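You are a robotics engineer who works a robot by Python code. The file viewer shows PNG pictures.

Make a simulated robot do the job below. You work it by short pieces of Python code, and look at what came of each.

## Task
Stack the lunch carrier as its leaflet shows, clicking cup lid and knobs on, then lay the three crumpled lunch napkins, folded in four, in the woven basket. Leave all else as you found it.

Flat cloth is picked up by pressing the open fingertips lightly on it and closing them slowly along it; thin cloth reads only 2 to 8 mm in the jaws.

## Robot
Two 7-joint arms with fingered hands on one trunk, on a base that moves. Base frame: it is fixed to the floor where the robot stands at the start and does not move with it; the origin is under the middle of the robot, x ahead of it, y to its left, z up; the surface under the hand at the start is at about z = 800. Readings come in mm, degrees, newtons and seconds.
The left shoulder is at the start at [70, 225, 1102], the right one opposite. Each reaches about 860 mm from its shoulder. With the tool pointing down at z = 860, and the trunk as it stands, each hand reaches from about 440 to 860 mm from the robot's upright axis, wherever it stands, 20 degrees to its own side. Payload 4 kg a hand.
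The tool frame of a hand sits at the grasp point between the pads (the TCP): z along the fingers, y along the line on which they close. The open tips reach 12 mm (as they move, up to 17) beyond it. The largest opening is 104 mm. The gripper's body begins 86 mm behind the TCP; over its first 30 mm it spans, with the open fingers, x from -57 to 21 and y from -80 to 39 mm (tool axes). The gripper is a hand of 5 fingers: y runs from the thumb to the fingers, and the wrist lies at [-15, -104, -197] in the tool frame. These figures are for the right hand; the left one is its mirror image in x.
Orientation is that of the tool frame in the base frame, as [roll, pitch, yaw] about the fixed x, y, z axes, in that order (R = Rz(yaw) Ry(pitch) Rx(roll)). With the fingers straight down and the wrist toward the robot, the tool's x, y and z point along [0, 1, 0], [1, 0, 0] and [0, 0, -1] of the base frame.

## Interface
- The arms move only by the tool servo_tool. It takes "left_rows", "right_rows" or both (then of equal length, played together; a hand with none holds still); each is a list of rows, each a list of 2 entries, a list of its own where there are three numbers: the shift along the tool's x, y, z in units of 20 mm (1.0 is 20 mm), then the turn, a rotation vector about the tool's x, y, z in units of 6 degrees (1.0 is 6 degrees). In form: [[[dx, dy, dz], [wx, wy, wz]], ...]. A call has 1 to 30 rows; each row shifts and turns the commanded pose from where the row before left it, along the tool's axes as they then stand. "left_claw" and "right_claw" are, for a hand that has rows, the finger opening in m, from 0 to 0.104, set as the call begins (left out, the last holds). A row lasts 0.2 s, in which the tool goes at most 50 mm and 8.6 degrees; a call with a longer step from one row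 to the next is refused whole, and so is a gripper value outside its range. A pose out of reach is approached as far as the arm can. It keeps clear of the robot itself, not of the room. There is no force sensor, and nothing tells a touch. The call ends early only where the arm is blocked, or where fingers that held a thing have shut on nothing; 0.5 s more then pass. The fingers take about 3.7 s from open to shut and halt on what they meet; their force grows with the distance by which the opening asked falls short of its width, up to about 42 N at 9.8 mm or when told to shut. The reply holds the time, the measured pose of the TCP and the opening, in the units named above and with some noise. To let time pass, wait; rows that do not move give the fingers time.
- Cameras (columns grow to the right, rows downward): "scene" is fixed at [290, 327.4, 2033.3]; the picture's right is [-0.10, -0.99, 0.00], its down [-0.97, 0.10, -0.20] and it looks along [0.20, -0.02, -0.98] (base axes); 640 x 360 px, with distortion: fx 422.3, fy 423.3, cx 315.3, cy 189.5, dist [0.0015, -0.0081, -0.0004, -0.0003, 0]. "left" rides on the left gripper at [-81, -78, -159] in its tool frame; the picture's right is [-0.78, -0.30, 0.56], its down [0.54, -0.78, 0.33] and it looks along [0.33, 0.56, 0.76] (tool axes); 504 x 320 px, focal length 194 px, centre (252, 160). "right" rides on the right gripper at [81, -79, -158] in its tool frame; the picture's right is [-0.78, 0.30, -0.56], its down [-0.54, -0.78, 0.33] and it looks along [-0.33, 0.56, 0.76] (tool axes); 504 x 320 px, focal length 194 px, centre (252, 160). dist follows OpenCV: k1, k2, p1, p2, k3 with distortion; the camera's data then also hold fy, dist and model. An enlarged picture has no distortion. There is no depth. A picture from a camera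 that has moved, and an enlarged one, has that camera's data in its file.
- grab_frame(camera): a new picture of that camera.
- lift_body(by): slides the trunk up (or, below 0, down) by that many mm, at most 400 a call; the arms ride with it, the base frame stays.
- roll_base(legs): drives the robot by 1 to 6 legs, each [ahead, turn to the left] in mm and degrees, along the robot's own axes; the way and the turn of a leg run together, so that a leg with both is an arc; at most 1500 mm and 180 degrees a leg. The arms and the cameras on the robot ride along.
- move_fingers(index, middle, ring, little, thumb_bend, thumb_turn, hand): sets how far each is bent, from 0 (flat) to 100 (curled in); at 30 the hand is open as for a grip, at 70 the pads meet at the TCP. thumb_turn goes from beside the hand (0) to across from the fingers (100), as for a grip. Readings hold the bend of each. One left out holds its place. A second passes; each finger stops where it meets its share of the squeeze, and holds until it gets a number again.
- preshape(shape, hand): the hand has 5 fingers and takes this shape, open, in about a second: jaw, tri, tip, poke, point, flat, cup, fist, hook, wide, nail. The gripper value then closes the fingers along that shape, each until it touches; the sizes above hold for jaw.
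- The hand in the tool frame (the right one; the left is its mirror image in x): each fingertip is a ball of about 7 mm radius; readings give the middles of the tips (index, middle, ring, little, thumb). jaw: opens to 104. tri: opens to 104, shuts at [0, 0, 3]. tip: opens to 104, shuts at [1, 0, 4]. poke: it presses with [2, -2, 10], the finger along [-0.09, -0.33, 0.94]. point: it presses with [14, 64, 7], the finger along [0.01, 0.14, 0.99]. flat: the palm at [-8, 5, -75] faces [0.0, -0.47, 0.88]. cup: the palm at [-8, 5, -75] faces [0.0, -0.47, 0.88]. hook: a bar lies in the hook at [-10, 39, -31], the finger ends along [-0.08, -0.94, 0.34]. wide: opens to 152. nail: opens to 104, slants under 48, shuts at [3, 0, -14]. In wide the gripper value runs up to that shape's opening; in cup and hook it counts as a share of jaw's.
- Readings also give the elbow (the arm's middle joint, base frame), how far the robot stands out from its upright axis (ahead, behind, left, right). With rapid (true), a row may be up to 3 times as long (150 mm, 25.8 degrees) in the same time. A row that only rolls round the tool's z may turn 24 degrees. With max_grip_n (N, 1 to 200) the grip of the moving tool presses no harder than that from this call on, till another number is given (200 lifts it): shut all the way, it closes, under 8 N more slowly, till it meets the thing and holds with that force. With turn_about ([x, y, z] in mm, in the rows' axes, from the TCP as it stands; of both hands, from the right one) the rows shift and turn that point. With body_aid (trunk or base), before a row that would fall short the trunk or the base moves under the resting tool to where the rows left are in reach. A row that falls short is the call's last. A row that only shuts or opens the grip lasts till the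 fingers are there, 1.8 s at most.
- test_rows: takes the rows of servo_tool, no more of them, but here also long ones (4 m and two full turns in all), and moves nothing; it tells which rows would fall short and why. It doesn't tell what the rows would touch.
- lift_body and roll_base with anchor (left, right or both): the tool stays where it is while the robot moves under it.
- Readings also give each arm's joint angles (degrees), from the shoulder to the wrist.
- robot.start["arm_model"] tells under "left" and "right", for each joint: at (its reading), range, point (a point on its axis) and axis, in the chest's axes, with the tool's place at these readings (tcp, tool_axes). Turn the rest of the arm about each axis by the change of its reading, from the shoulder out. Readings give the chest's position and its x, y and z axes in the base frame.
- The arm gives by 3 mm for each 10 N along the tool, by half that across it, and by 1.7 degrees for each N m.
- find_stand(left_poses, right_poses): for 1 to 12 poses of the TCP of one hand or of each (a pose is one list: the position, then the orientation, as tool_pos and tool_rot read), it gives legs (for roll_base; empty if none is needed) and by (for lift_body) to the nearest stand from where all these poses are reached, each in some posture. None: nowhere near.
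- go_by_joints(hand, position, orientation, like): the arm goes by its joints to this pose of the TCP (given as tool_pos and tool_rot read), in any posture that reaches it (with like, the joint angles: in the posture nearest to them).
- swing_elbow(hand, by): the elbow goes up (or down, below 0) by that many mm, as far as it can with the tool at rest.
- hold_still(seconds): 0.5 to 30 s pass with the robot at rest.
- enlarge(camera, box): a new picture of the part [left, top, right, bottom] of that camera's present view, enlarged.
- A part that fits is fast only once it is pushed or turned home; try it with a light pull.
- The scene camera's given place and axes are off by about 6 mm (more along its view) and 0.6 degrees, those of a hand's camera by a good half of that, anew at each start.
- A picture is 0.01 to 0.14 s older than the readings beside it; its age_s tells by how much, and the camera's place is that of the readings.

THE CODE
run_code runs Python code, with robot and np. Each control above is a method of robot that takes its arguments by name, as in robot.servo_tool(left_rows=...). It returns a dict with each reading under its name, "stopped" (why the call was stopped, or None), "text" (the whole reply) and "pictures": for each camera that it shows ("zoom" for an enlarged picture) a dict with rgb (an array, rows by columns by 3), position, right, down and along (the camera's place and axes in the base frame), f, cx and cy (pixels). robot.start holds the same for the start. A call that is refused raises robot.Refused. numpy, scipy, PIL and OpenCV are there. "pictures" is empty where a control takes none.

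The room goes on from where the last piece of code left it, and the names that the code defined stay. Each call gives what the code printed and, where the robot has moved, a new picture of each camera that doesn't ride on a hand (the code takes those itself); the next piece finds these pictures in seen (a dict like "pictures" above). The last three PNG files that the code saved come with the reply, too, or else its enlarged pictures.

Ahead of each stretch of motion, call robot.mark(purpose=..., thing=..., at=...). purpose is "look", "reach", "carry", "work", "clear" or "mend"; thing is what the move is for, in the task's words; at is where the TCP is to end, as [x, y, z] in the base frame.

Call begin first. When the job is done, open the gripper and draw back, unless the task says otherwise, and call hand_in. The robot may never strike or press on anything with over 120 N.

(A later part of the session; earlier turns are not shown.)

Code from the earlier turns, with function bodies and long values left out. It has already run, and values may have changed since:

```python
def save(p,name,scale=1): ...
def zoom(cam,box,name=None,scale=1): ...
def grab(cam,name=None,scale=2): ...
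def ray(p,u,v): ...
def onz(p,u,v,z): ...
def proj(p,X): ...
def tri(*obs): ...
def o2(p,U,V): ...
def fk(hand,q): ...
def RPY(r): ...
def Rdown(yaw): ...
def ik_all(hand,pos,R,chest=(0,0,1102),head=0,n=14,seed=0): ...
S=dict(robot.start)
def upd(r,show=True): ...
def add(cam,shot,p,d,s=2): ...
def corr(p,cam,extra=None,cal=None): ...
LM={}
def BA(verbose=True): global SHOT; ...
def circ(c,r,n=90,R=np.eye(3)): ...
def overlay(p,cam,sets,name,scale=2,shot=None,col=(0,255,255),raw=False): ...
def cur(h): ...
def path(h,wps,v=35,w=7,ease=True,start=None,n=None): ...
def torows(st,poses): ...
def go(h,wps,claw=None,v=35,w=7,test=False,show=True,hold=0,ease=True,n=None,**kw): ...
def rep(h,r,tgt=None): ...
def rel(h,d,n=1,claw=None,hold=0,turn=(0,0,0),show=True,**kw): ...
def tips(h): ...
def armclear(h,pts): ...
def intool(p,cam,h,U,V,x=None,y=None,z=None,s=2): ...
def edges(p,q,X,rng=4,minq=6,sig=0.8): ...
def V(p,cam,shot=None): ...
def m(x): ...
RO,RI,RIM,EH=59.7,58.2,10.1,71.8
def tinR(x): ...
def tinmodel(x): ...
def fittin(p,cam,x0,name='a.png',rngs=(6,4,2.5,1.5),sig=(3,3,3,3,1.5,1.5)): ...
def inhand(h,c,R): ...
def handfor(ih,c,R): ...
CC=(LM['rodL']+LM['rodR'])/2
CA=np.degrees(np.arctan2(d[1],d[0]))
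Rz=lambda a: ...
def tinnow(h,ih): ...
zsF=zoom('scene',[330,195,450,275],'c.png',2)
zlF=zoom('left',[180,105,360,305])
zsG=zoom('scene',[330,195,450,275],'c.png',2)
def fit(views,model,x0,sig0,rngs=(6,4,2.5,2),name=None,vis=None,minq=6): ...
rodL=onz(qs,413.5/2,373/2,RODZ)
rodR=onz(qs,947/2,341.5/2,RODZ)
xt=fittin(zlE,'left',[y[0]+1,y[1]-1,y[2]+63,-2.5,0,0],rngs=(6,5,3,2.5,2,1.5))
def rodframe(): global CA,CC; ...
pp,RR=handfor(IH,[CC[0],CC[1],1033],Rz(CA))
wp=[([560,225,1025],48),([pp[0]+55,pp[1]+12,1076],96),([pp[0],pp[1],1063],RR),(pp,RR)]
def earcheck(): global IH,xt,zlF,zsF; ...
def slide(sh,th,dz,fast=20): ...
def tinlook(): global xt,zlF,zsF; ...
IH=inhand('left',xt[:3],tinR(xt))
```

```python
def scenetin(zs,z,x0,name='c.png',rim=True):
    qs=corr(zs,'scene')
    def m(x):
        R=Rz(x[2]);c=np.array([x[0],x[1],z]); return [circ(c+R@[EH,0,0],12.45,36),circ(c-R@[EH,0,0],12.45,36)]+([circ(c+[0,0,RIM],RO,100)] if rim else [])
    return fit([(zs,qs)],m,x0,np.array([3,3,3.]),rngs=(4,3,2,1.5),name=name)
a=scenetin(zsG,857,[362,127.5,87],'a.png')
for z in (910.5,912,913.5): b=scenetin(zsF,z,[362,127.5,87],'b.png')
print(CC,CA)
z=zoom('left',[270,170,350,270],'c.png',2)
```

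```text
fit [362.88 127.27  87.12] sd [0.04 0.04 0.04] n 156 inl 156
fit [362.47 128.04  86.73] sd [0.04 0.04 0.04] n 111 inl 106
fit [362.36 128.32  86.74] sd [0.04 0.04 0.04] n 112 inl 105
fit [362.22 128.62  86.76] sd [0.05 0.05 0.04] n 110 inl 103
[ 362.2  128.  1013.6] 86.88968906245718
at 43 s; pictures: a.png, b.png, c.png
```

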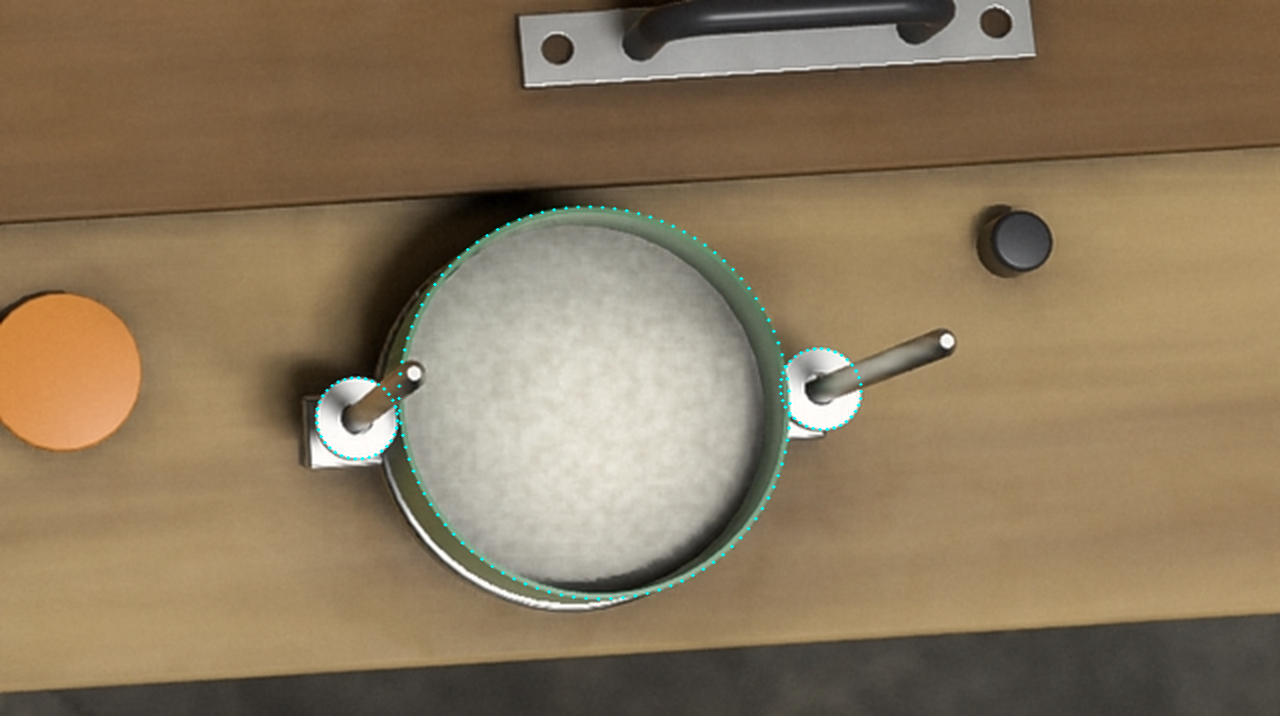

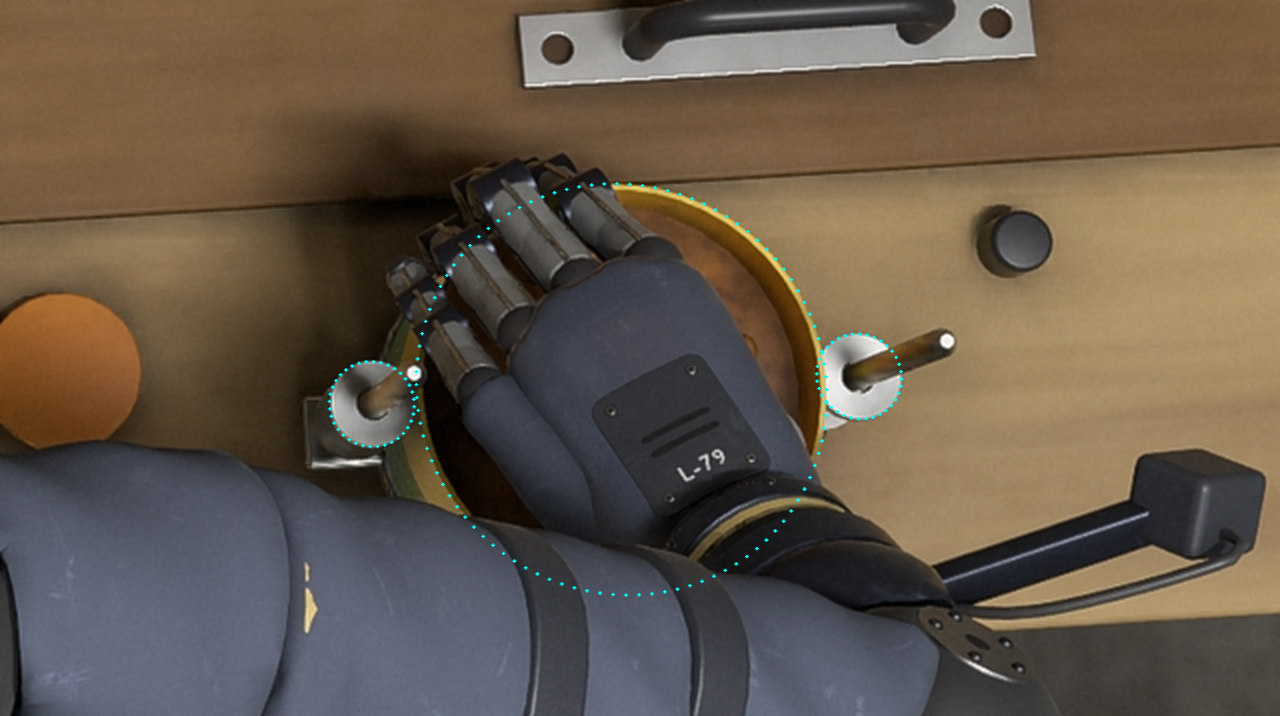

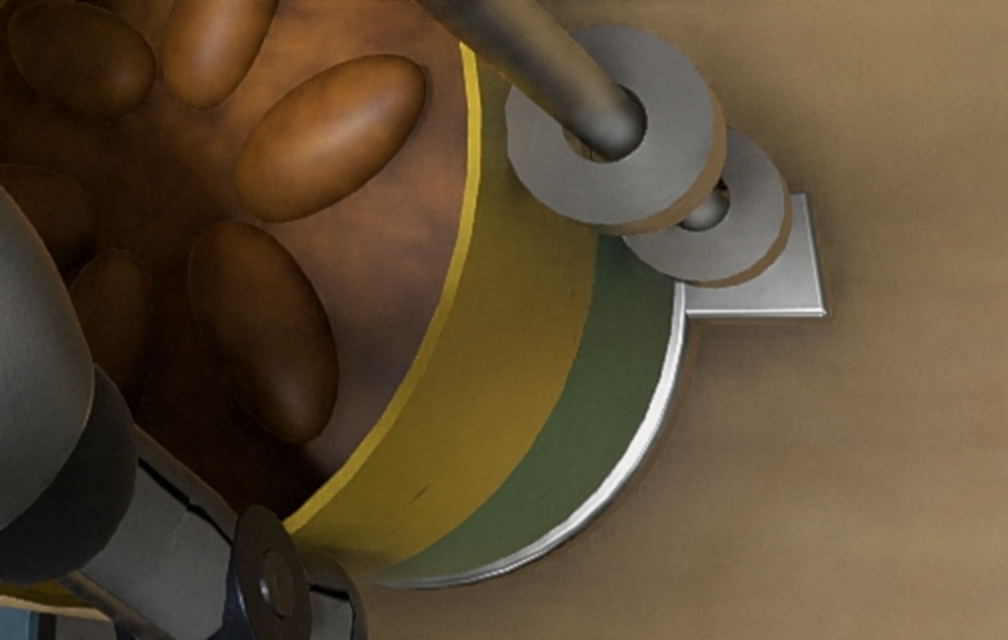

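```python
IH=inhand('left',xt[:3],tinR(xt))
r=rel('left',[0.3,-1.8,-0.5],n=2)
tinlook()
b=scenetin(zsF,912,[362,127.5,87],'b.png')
z=zoom('left',[270,170,350,270],'c.png',2)
```

```text
left t 44.2 stopped None pos [362.0, 124.0, 905.6] rot [178.8, 0.8, 110.5] open 115.0 err None 
  q [105.2, 27.5, -126.7, 134.6, 48.2, -85.0, 136.2] elb [307.0, 363.0, 1260.0] chest [-55.4, 0.2, 1192.9]
  >> ["left joints allow a turn about the tool's z of: [70.0, -50.0]"]
if rigid [361.6 126.  911.7  87.2   1.   -1.5]
fit [361.59 126.1  911.85  87.27   0.77  -1.33] sd [0.09 0.08 0.16 0.08 0.18 0.15] n 102 inl 89
fit [362.66 127.19  86.79] sd [0.04 0.04 0.04] n 110 inl 105
at 44 s; pictures: scene, a.png, b.png, c.png
```

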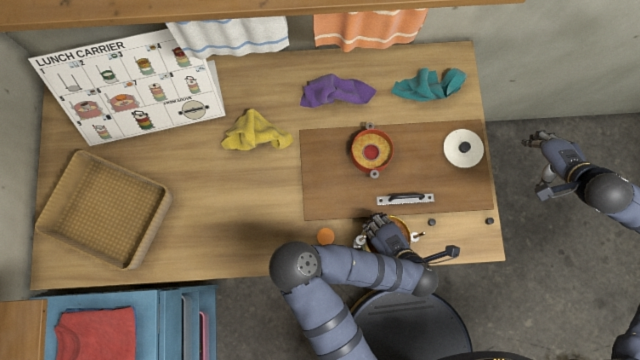

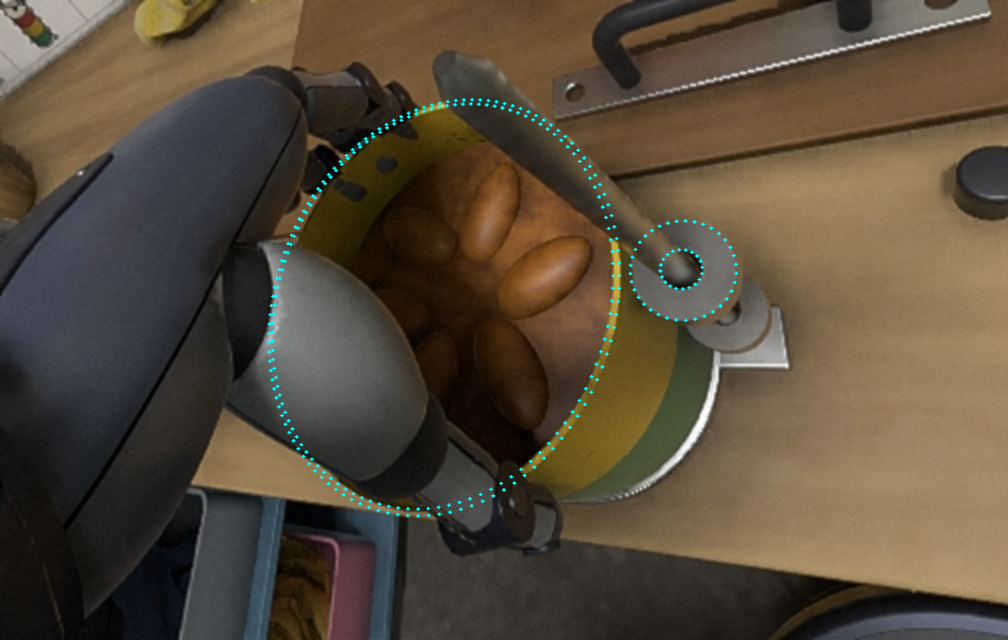

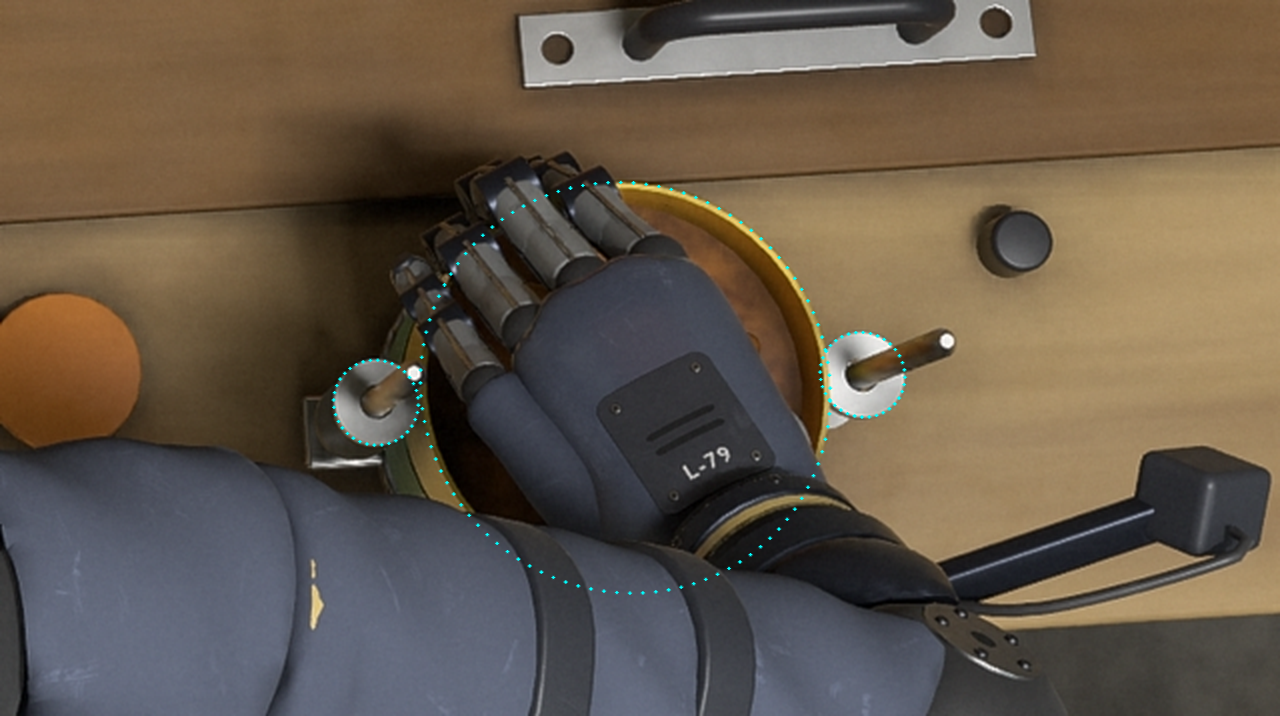

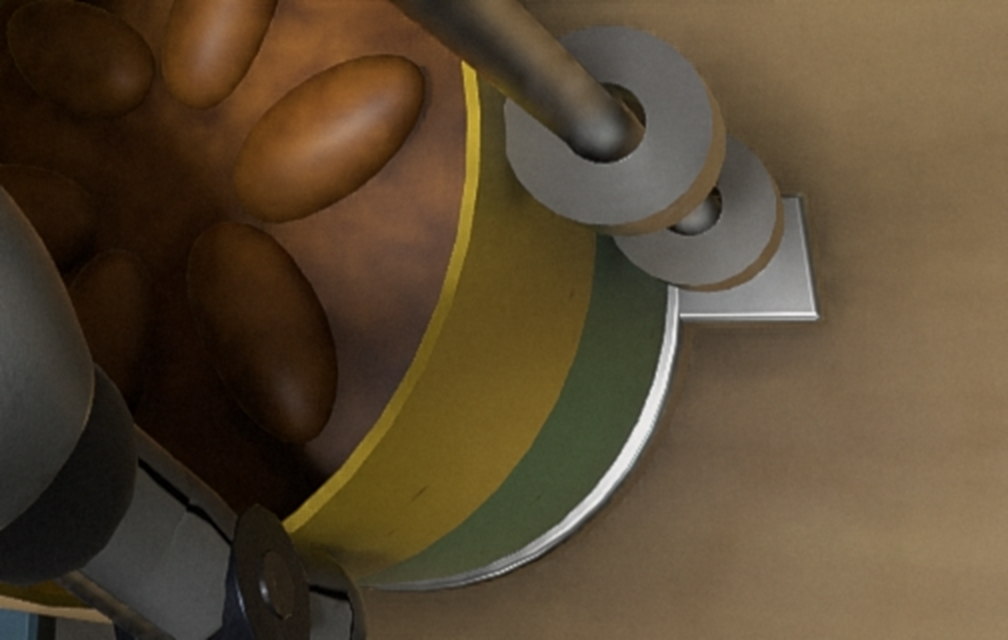

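```python
robot.mark(purpose="clear",thing="yellow tin",at=[362,124,1015])
r=rel('left',[0,0,2.5],n=1,claw=136,hold=2,show=False)
p,R=cur('left'); rd=(LM['rn']+LM['rf'])/2
Ry=Rdown(20); py=rd-Ry@[1.0,0,0]
zl=zoom('left',[180,105,360,305]); xt=fittin(zl,'left',xt,rngs=(3,2.5,2,1.5),name='b.png')
robot.mark(purpose="reach",thing="red tin",at=[float(py[0]),float(py[1]),848])
r=go('left',[(p+[0,0,40],R),(p+[0,0,110],R),(p+[70,8,132],92),([575,128,985],40),([py[0],py[1],895],20)],v=36,w=7,claw=134)
print(armclear('left',[rodL,rodR]))
zlG=zoom('left',[180,105,360,305])
xy=fittin(zlG,'left',[rd[0],rd[1],rd[2],-3,0,0],rngs=(4,3,2.5,2,1.5),sig=(3,3,3,3,.1,.1)); print(rd)
zsG=zoom('scene',[330,195,450,275],'c.png',2)
```

```text
fit [361.02 125.98 912.35  87.78   2.1   -1.51] sd [0.07 0.08 0.15 0.08 0.16 0.18] n 101 inl 95
left t 49.5 stopped None pos [621.8, 123.6, 894.4] rot [179.8, -0.1, 20.1] open 133.8 err [-1.2 -0.2 -0.6] 
  q [82.9, 25.1, -96.4, 51.7, 121.4, -53.8, -56.0] elb [319.0, 347.0, 1152.0] chest [-55.1, 0.0, 1192.2]
  >> ["left joints allow a turn about the tool's z of: [20.0, -30.0]"]
[165, 273]
fit [624.69 125.02 856.56  -2.7    0.04   0.05] sd [0.08 0.09 0.22 0.08 0.1  0.09] n 123 inl 113
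[623.9 124.1 857.2]
at 50 s; pictures: scene, b.png, a.png, c.png
```

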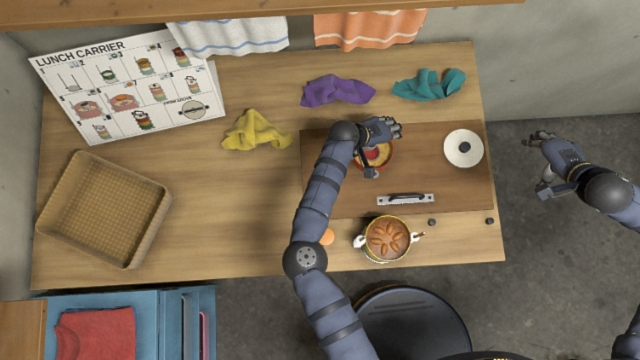

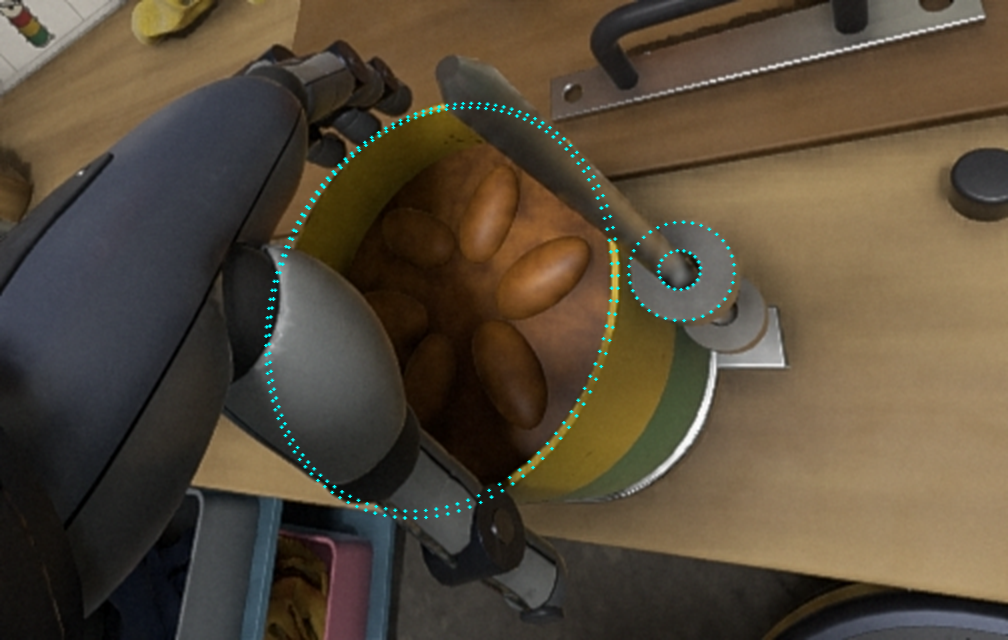

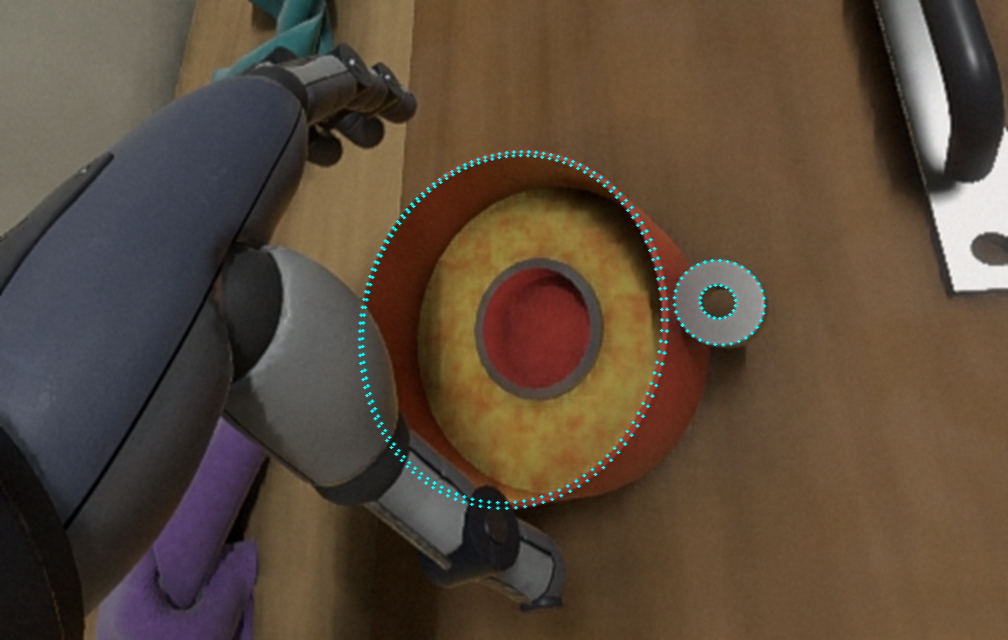

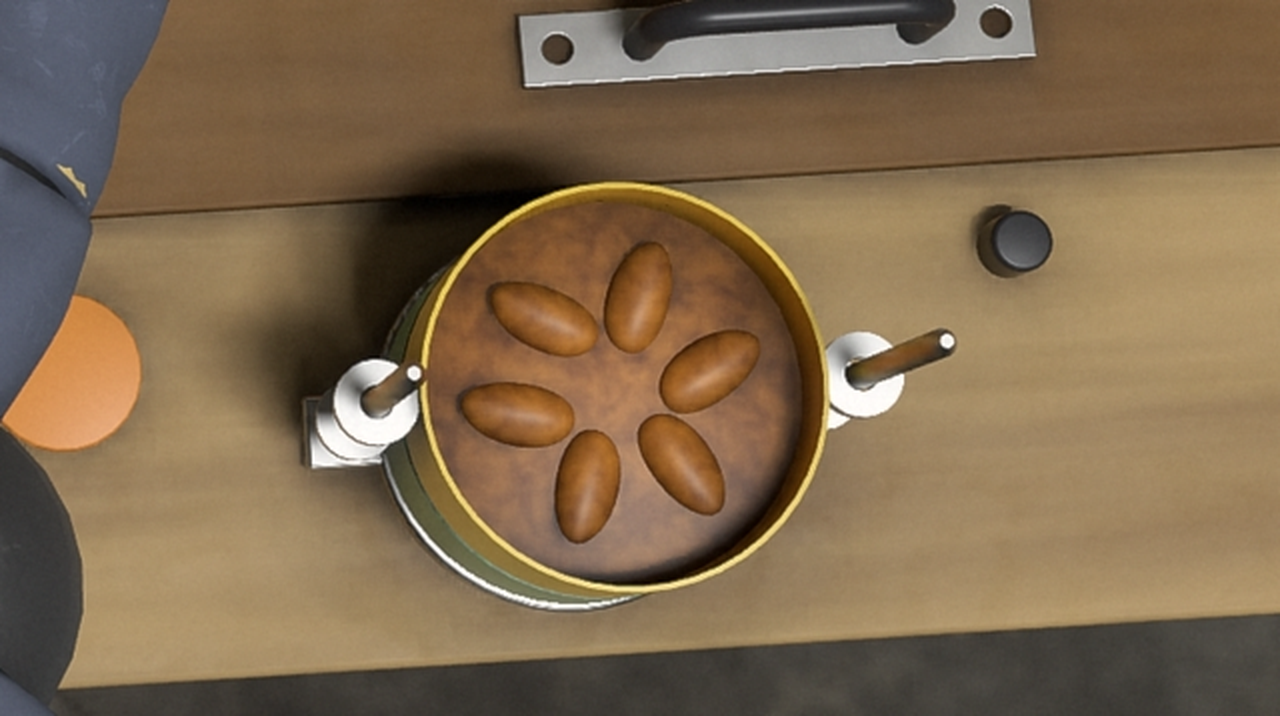

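```python
def scenetin6(zs,x0,sig=(3,3,3,3,3,3),name='c.png'):
    qs=corr(zs,'scene')
    def m(x):
        R=tinR(x);c=np.array(x[:3]); return [circ(c+R@[EH,0,0],12.45,36,R),circ(c-R@[EH,0,0],12.45,36,R),circ(c+R@[0,0,RIM],RO,140,R)]
    return fit([(zs,qs)],m,x0,np.array(sig,float),rngs=(2,1.5,1.2),name=name)
zz=zoom('scene',[345,212,435,272])
a=scenetin6(zz,[362.7,127.2,912,86.8,0,0],sig=(3,3,.3,3,3,3),name='a.png')
save(zz,'b.png',2)
```

```text
fit [362.67 127.17 911.52  86.86   0.24  -0.33] sd [0.04 0.06 0.26 0.04 0.21 0.14] n 189 inl 185
at 50 s; pictures: a.png, b.png
```

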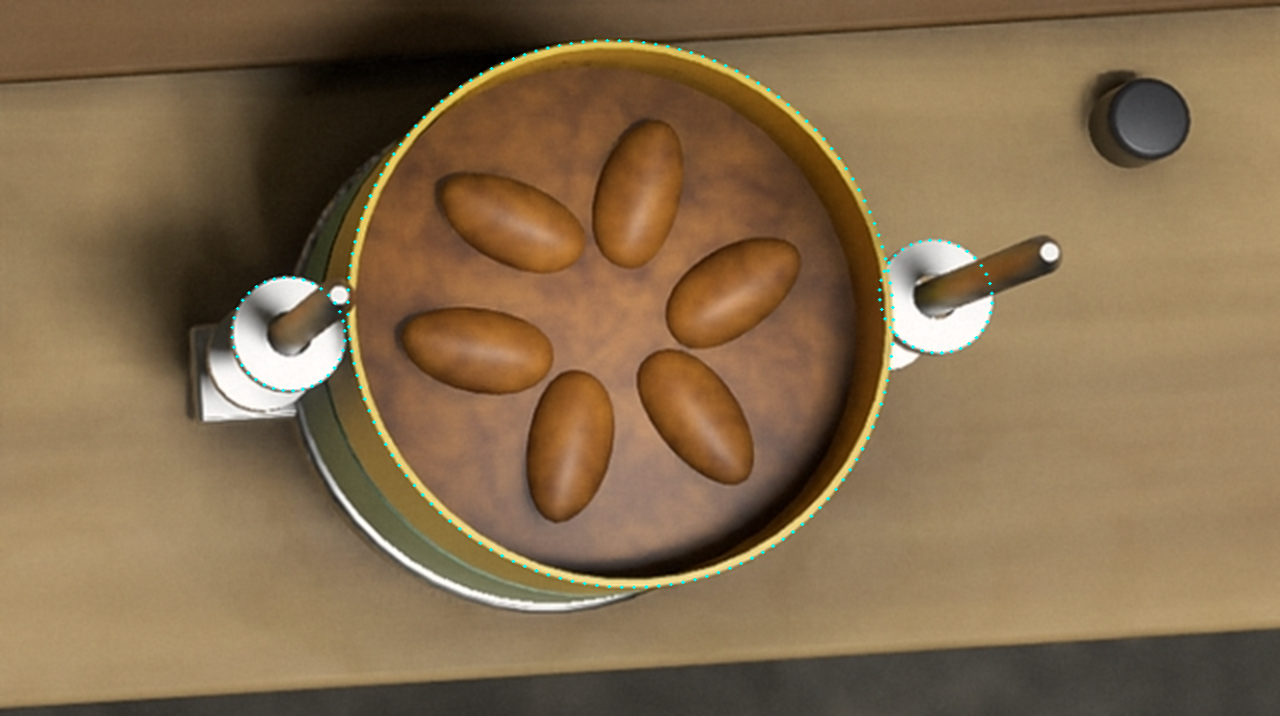

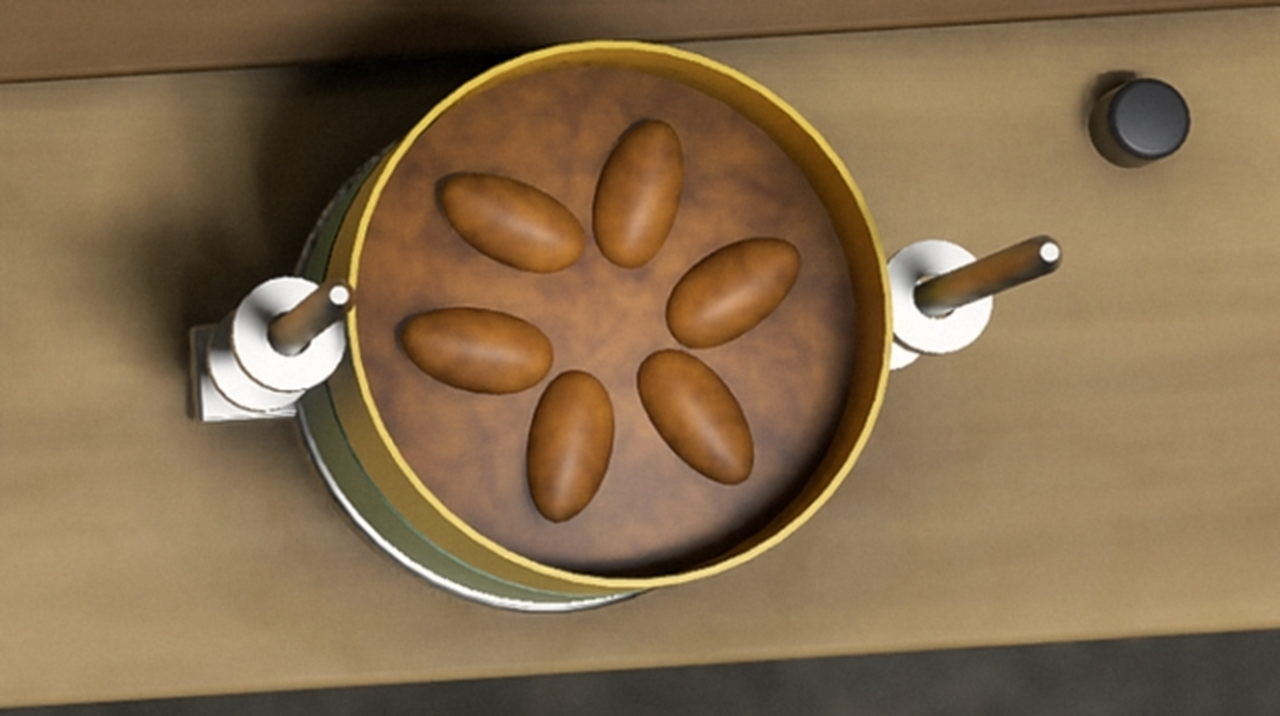

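```python
r=go('left',[([py[0]+.7,py[1]+.7,847.5],20)],v=15,show=False)
r=rel('left',[0,0,0],claw=100,hold=5,max_grip_n=28)
print(S['left_fingertips'],S['left_bend'])
robot.mark(purpose="carry",thing="red tin",at=[361,127,960])
p,R=cur('left')
r=go('left',[(p+[0,0,65],R)],v=18)
zlE=zoom('left',[180,105,360,305])
xt=fittin(zlE,'left',[rd[0]+1,rd[1],rd[2]+62,-1.2,0,0],rngs=(6,5,3,2.5,2,1.5),sig=(3,3,3,3,.3,.3))
```

```text
left t 52.8 stopped None pos [624.2, 125.0, 850.3] rot [179.9, -0.1, 20.2] open 115.8 err None 
  q [77.7, 22.4, -94.3, 45.8, 120.9, -52.7, -60.8] elb [320.0, 332.0, 1124.0] chest [-55.8, -0.0, 1192.3]
  >> ["left joints allow a turn about the tool's z of: [10.0, -30.0]"]
[[-6.1, 69.6, -3.0], [10.8, 65.0, 1.0], [27.4, 60.2, 0.5], [43.3, 57.1, -18.6], [0.0, -65.1, -1.8]] [24.0, 27.0, 30.0, 30.0, 16.0, 97.0]
left t 54.5 stopped None pos [624.6, 124.4, 913.1] rot [-180.0, 0.0, 20.1] open 114.7 err [ 0.4 -0.6 -2.2] 
  q [84.2, 25.2, -95.2, 51.8, 120.4, -55.8, -54.7] elb [320.0, 348.0, 1160.0] chest [-54.6, 0.1, 1192.8]
  >> ["left joints allow a turn about the tool's z of: [20.0, -40.0]"]
fit [625.56 125.19 917.34  -0.6    0.12  -0.75] sd [0.08 0.09 0.17 0.07 0.15 0.14] n 118 inl 107
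at 55 s; pictures: scene, a.png
```

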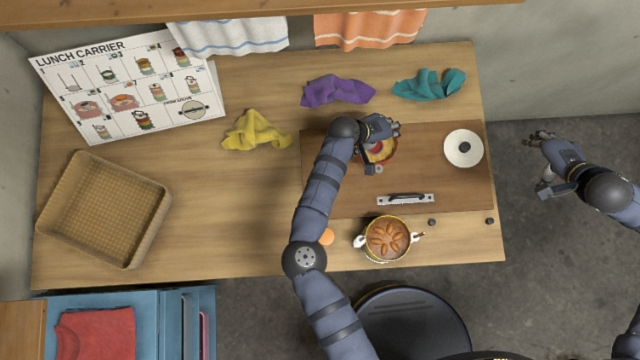

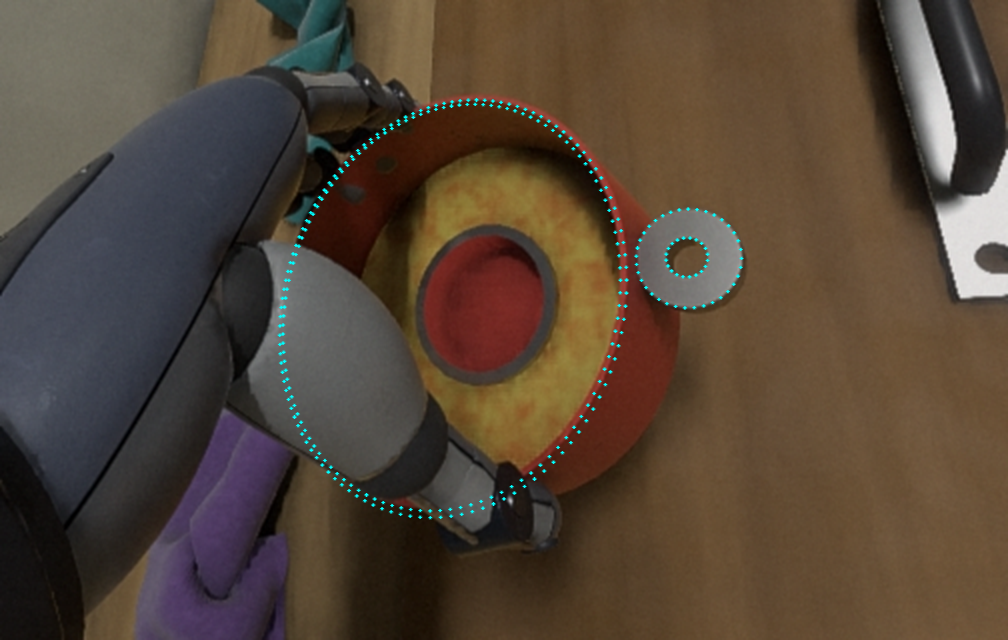

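```python
xt=fittin(zlE,'left',[625.3,124.3,919,-0.9,0,0],rngs=(2,1.5,1.2),sig=(3,3,3,3,.3,.3),name='b.png')
IH=inhand('left',xt[:3],tinR(xt)); print(IH[0])
pp,RR=handfor(IH,[CC[0]-0.8,CC[1]-0.6,1033],Rz(CA+0.7))
wp=[([565,125,1025],46),([pp[0]+55,pp[1],1078],96),([pp[0],pp[1],1065],RR),(pp,RR)]
r=go('left',wp,v=30,w=6)
sh,th=earcheck()
```

```text
fit [625.37 123.22 917.62  -2.23   0.51  -0.69] sd [0.08 0.09 0.18 0.07 0.16 0.13] n 115 inl 113
[ 0.3  1.4 -4.5]
left t 58.6 stopped None pos [359.8, 127.3, 1029.1] rot [-179.8, 0.9, 109.6] open 114.3 err [-0.4  0.7  0.6] 
  q [129.5, 32.1, -121.4, 137.6, 73.4, -78.4, 123.9] elb [244.0, 386.0, 1368.0] chest [-55.0, -0.1, 1192.8]
  >> ["left joints allow a turn about the tool's z of: [270.0, -100.0]"]
fit [ 361.02  127.58 1033.79   87.97    0.56    0.28] sd [0.06 0.07 0.13 0.06 0.15 0.15] n 131 inl 126
fit [364.38 200.09 359.26  56.26] sd [0.06 0.07 0.07 0.07] n 67 inl 67
hand cam ears [ 363.6  199.3 1033.4] [ 358.5   55.8 1034.1] 
to rods (scene) [ 1.7 -0.5] [-1.   0.1] (hand) [-0.2  0.6]
shift [ 0.4 -0.2] turn -1.0639918854359203
at 59 s; pictures: scene, b.png, a.png, c.png
```

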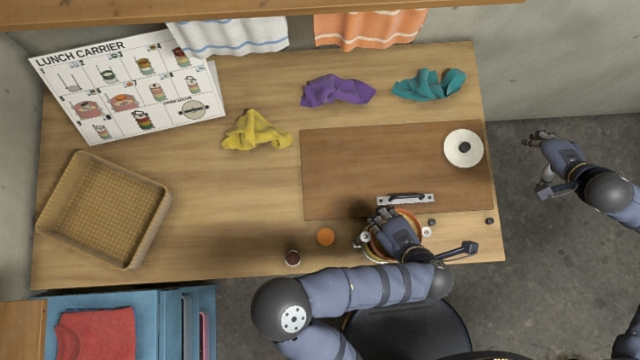

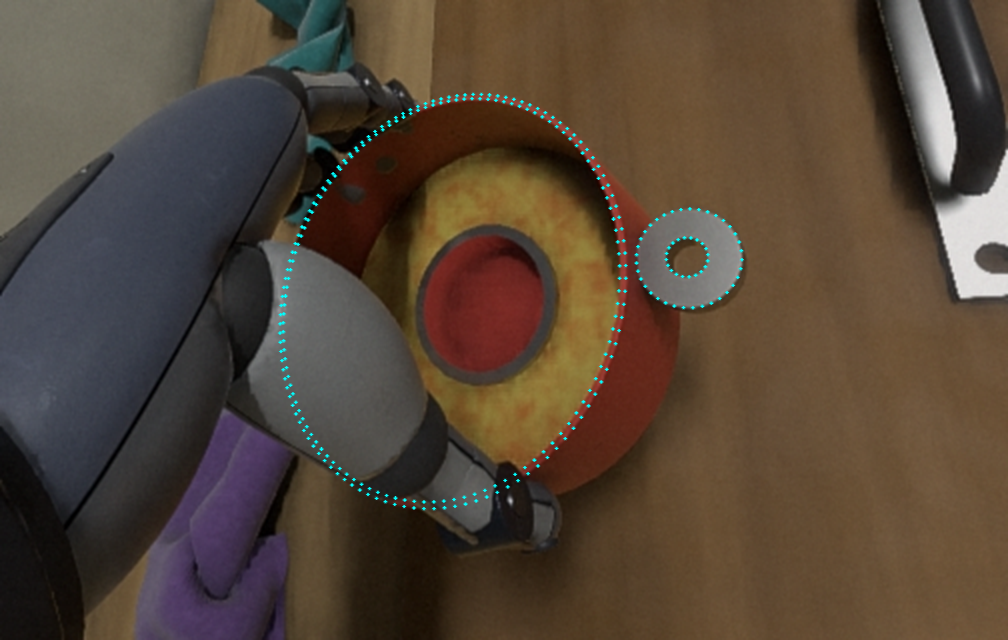

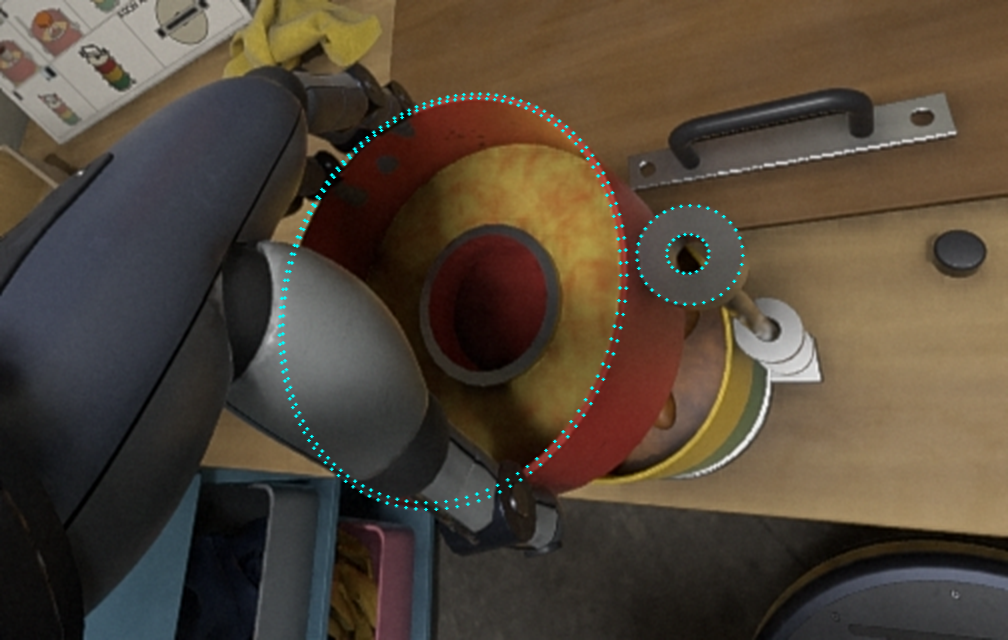

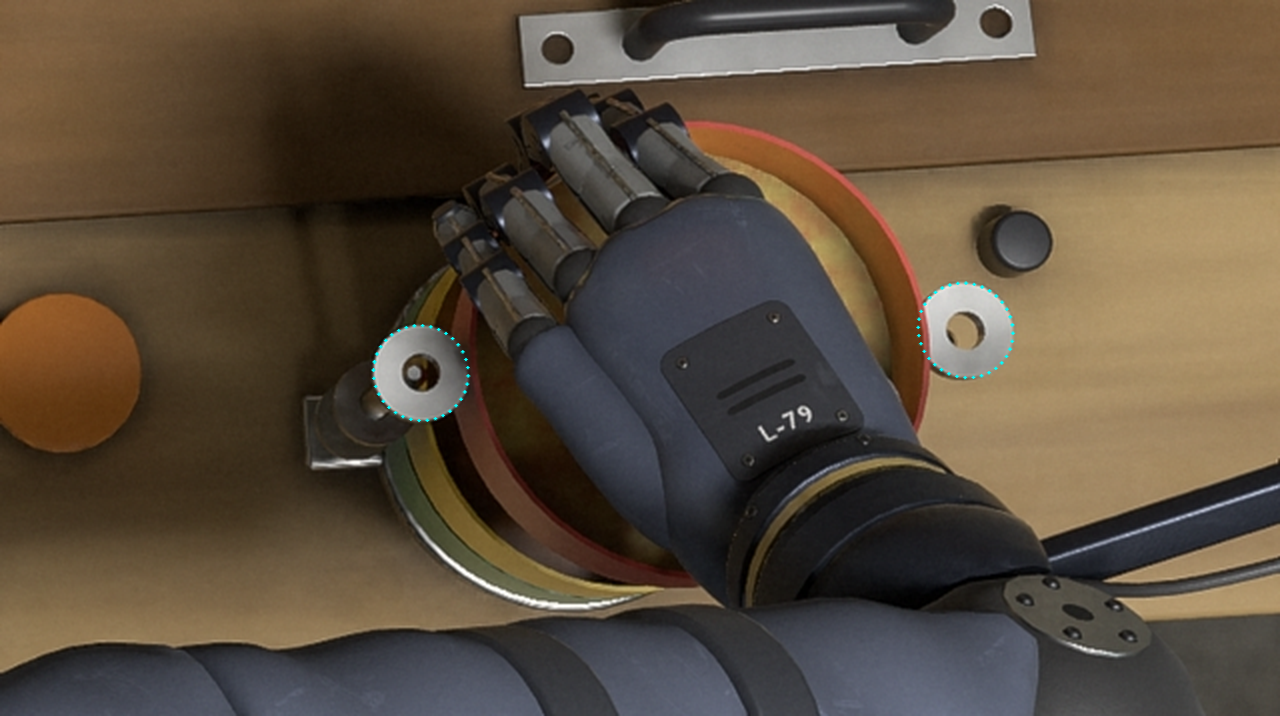

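```python
slide([0.6,-0.6],-1.06,964.8-1033.8,fast=9)
tinlook()
b=scenetin(zsF,967,[362.5,127.3,87],'c.png')
```

```text
left t 61.3 stopped None pos [361.1, 126.8, 960.1] rot [-179.8, 0.9, 108.8] open 114.3 err [0.7 0.1 0. ] 
  q [120.0, 28.1, -128.5, 137.4, 59.4, -76.8, 132.5] elb [279.0, 367.0, 1332.0] chest [-54.9, -0.1, 1193.4]
  >> ["left joints allow a turn about the tool's z of: [60.0, -60.0]"]
if rigid [362.3 127.1 964.8  87.2   0.6   0.3]
fit [362.53 127.13 964.24  86.91   0.33   0.17] sd [0.07 0.07 0.14 0.07 0.16 0.17] n 111 inl 104
fit [362.37 128.04  87.07] sd [0.04 0.04 0.04] n 125 inl 115
at 61 s; pictures: scene, a.png, c.png
```

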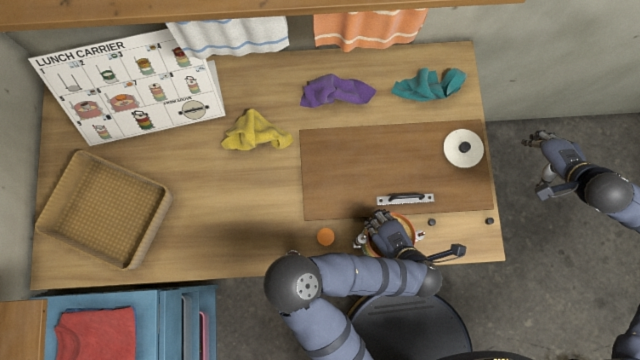

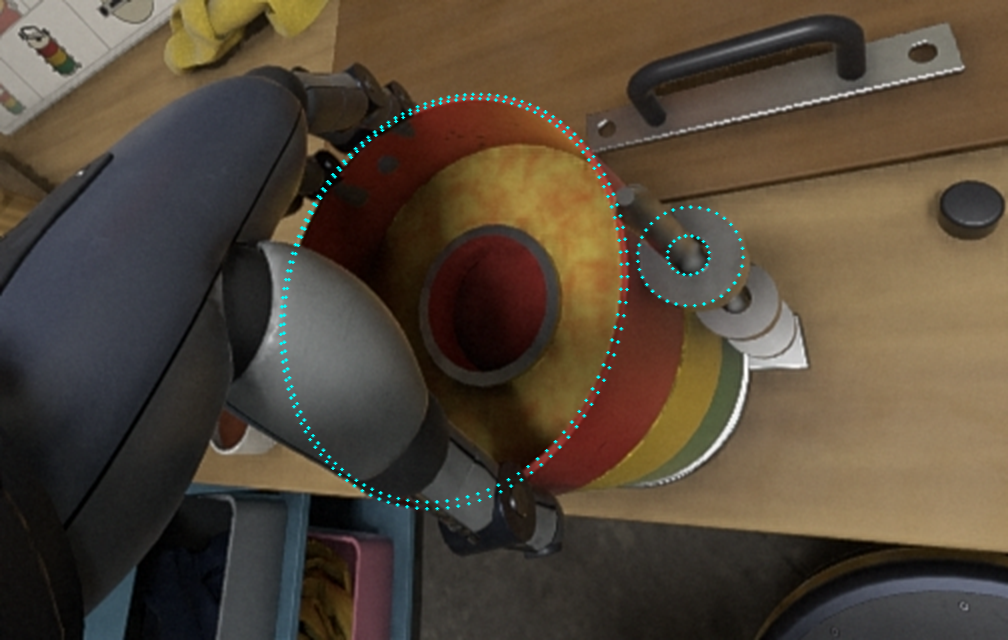

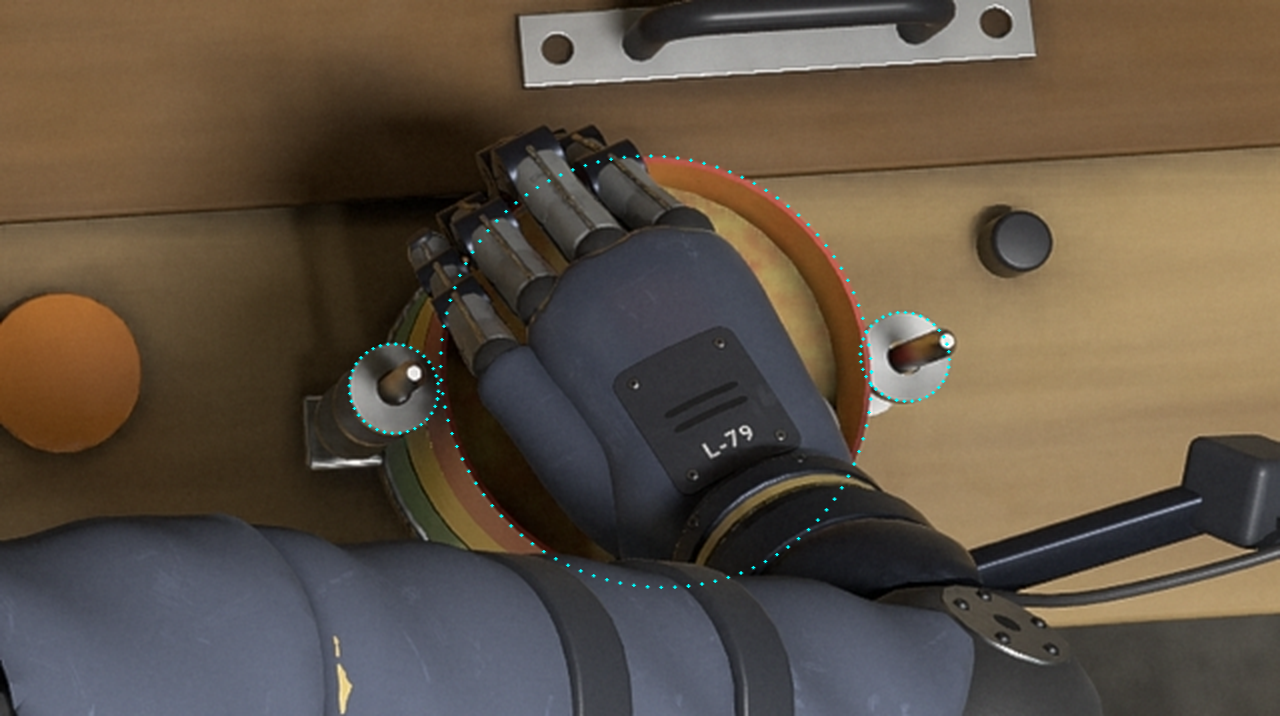

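```python
IH=inhand('left',xt[:3],tinR(xt))
r=rel('left',[0,-0.3,-3],n=2)
tinlook()
z=zoom('left',[270,170,380,270],'b.png',2)
```

```text
left t 62.0 stopped None pos [361.3, 127.0, 958.5] rot [-179.9, 0.9, 108.8] open 113.5 err None 
  q [119.7, 28.0, -128.6, 137.4, 59.0, -77.0, 132.8] elb [280.0, 366.0, 1331.0] chest [-55.1, 0.0, 1193.4]
  >> ["left joints allow a turn about the tool's z of: [60.0, -60.0]"]
if rigid [362.7 127.3 962.6  86.9   0.2   0.1]
fit [362.52 127.38 962.18  86.53   0.49   0.9 ] sd [0.07 0.07 0.13 0.07 0.15 0.14] n 123 inl 118
at 62 s; pictures: scene, a.png, c.png, b.png
```

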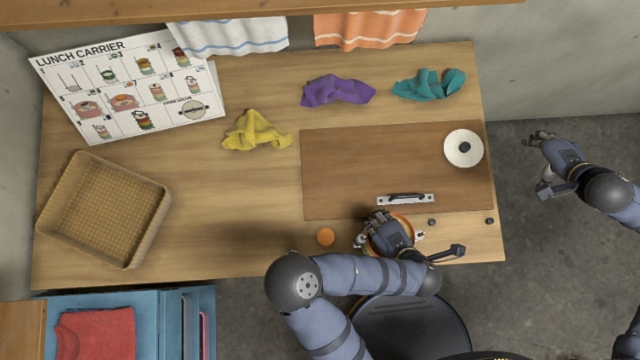

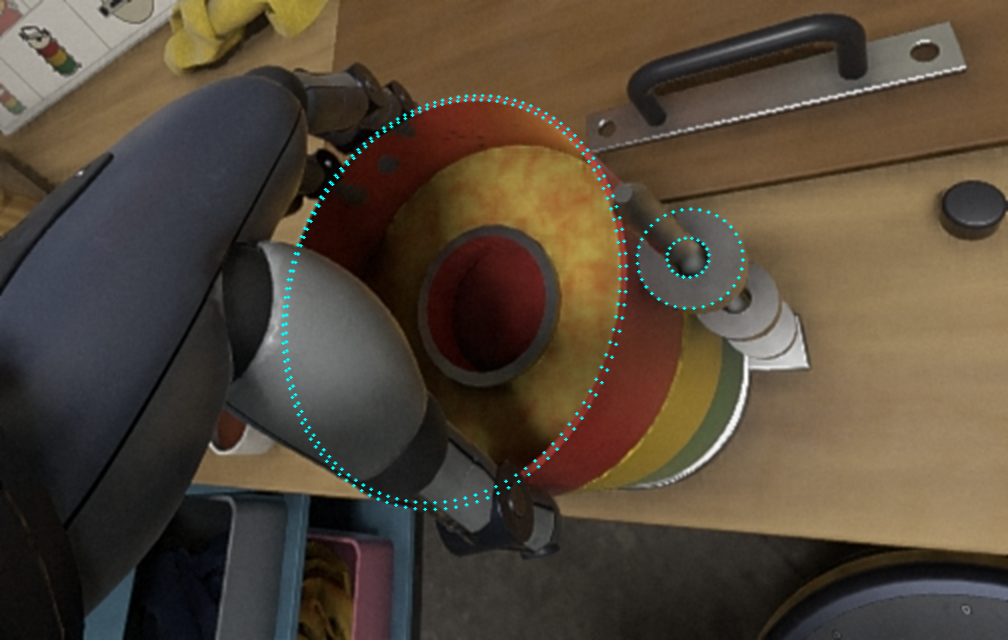

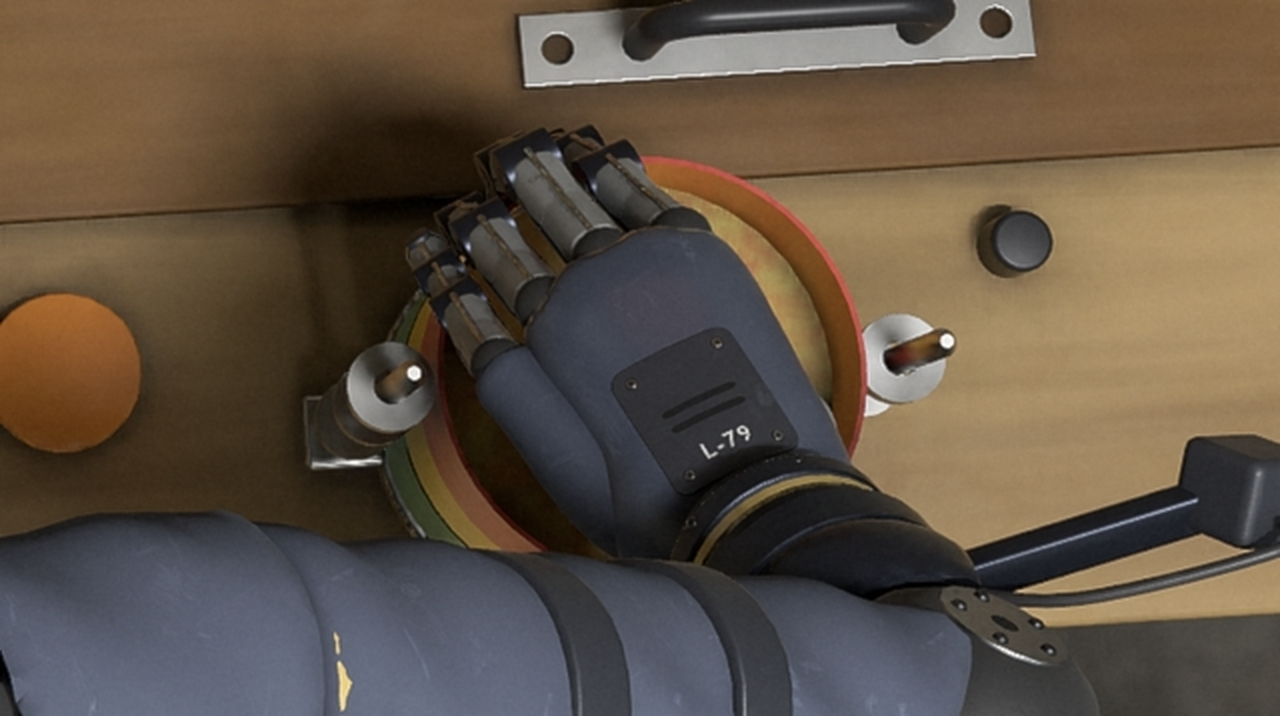

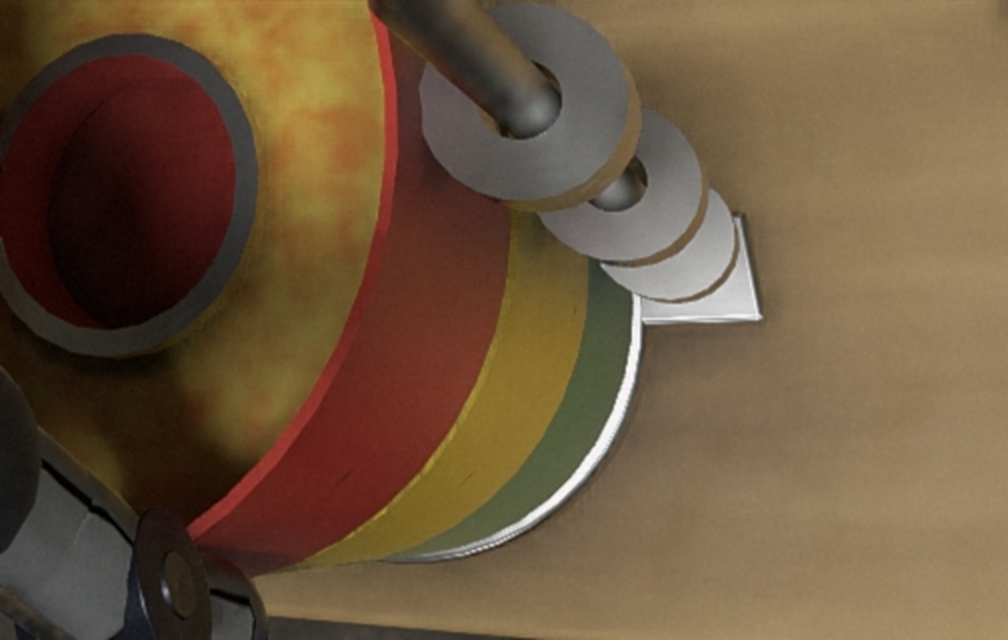

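```python
zE=z; q=corr(zE,'left')
for nm,z0,uv,keep in(('red',963,(526,100),lambda u,v:True),('yellow',912,(618,183),lambda u,v:(u>640 or v>215)),('green',857,(667,236),lambda u,v:(u>712 or v>272))):
    c=onz(q,uv[0]/2,uv[1]/2,z0)
    x=fit([(zE,q)],lambda x:[circ(x,12.45,72)],c,np.array([5,5,8.]),rngs=(3,2,1.5),vis=lambda vi,ci,i,p:keep(2*p[0],2*p[1]),name={'red':'a.png','yellow':'b.png','green':'c.png'}[nm])
```

```text
fit [358.42  55.98 962.52] sd [0.06 0.05 0.26] n 54 inl 53
fit [357.08  53.61 910.82] sd [0.14 0.09 0.87] n 32 inl 28
fit [358.05  54.83 854.58] sd [0.17 0.12 1.42] n 38 inl 38
at 62 s; pictures: a.png, b.png, c.png
```

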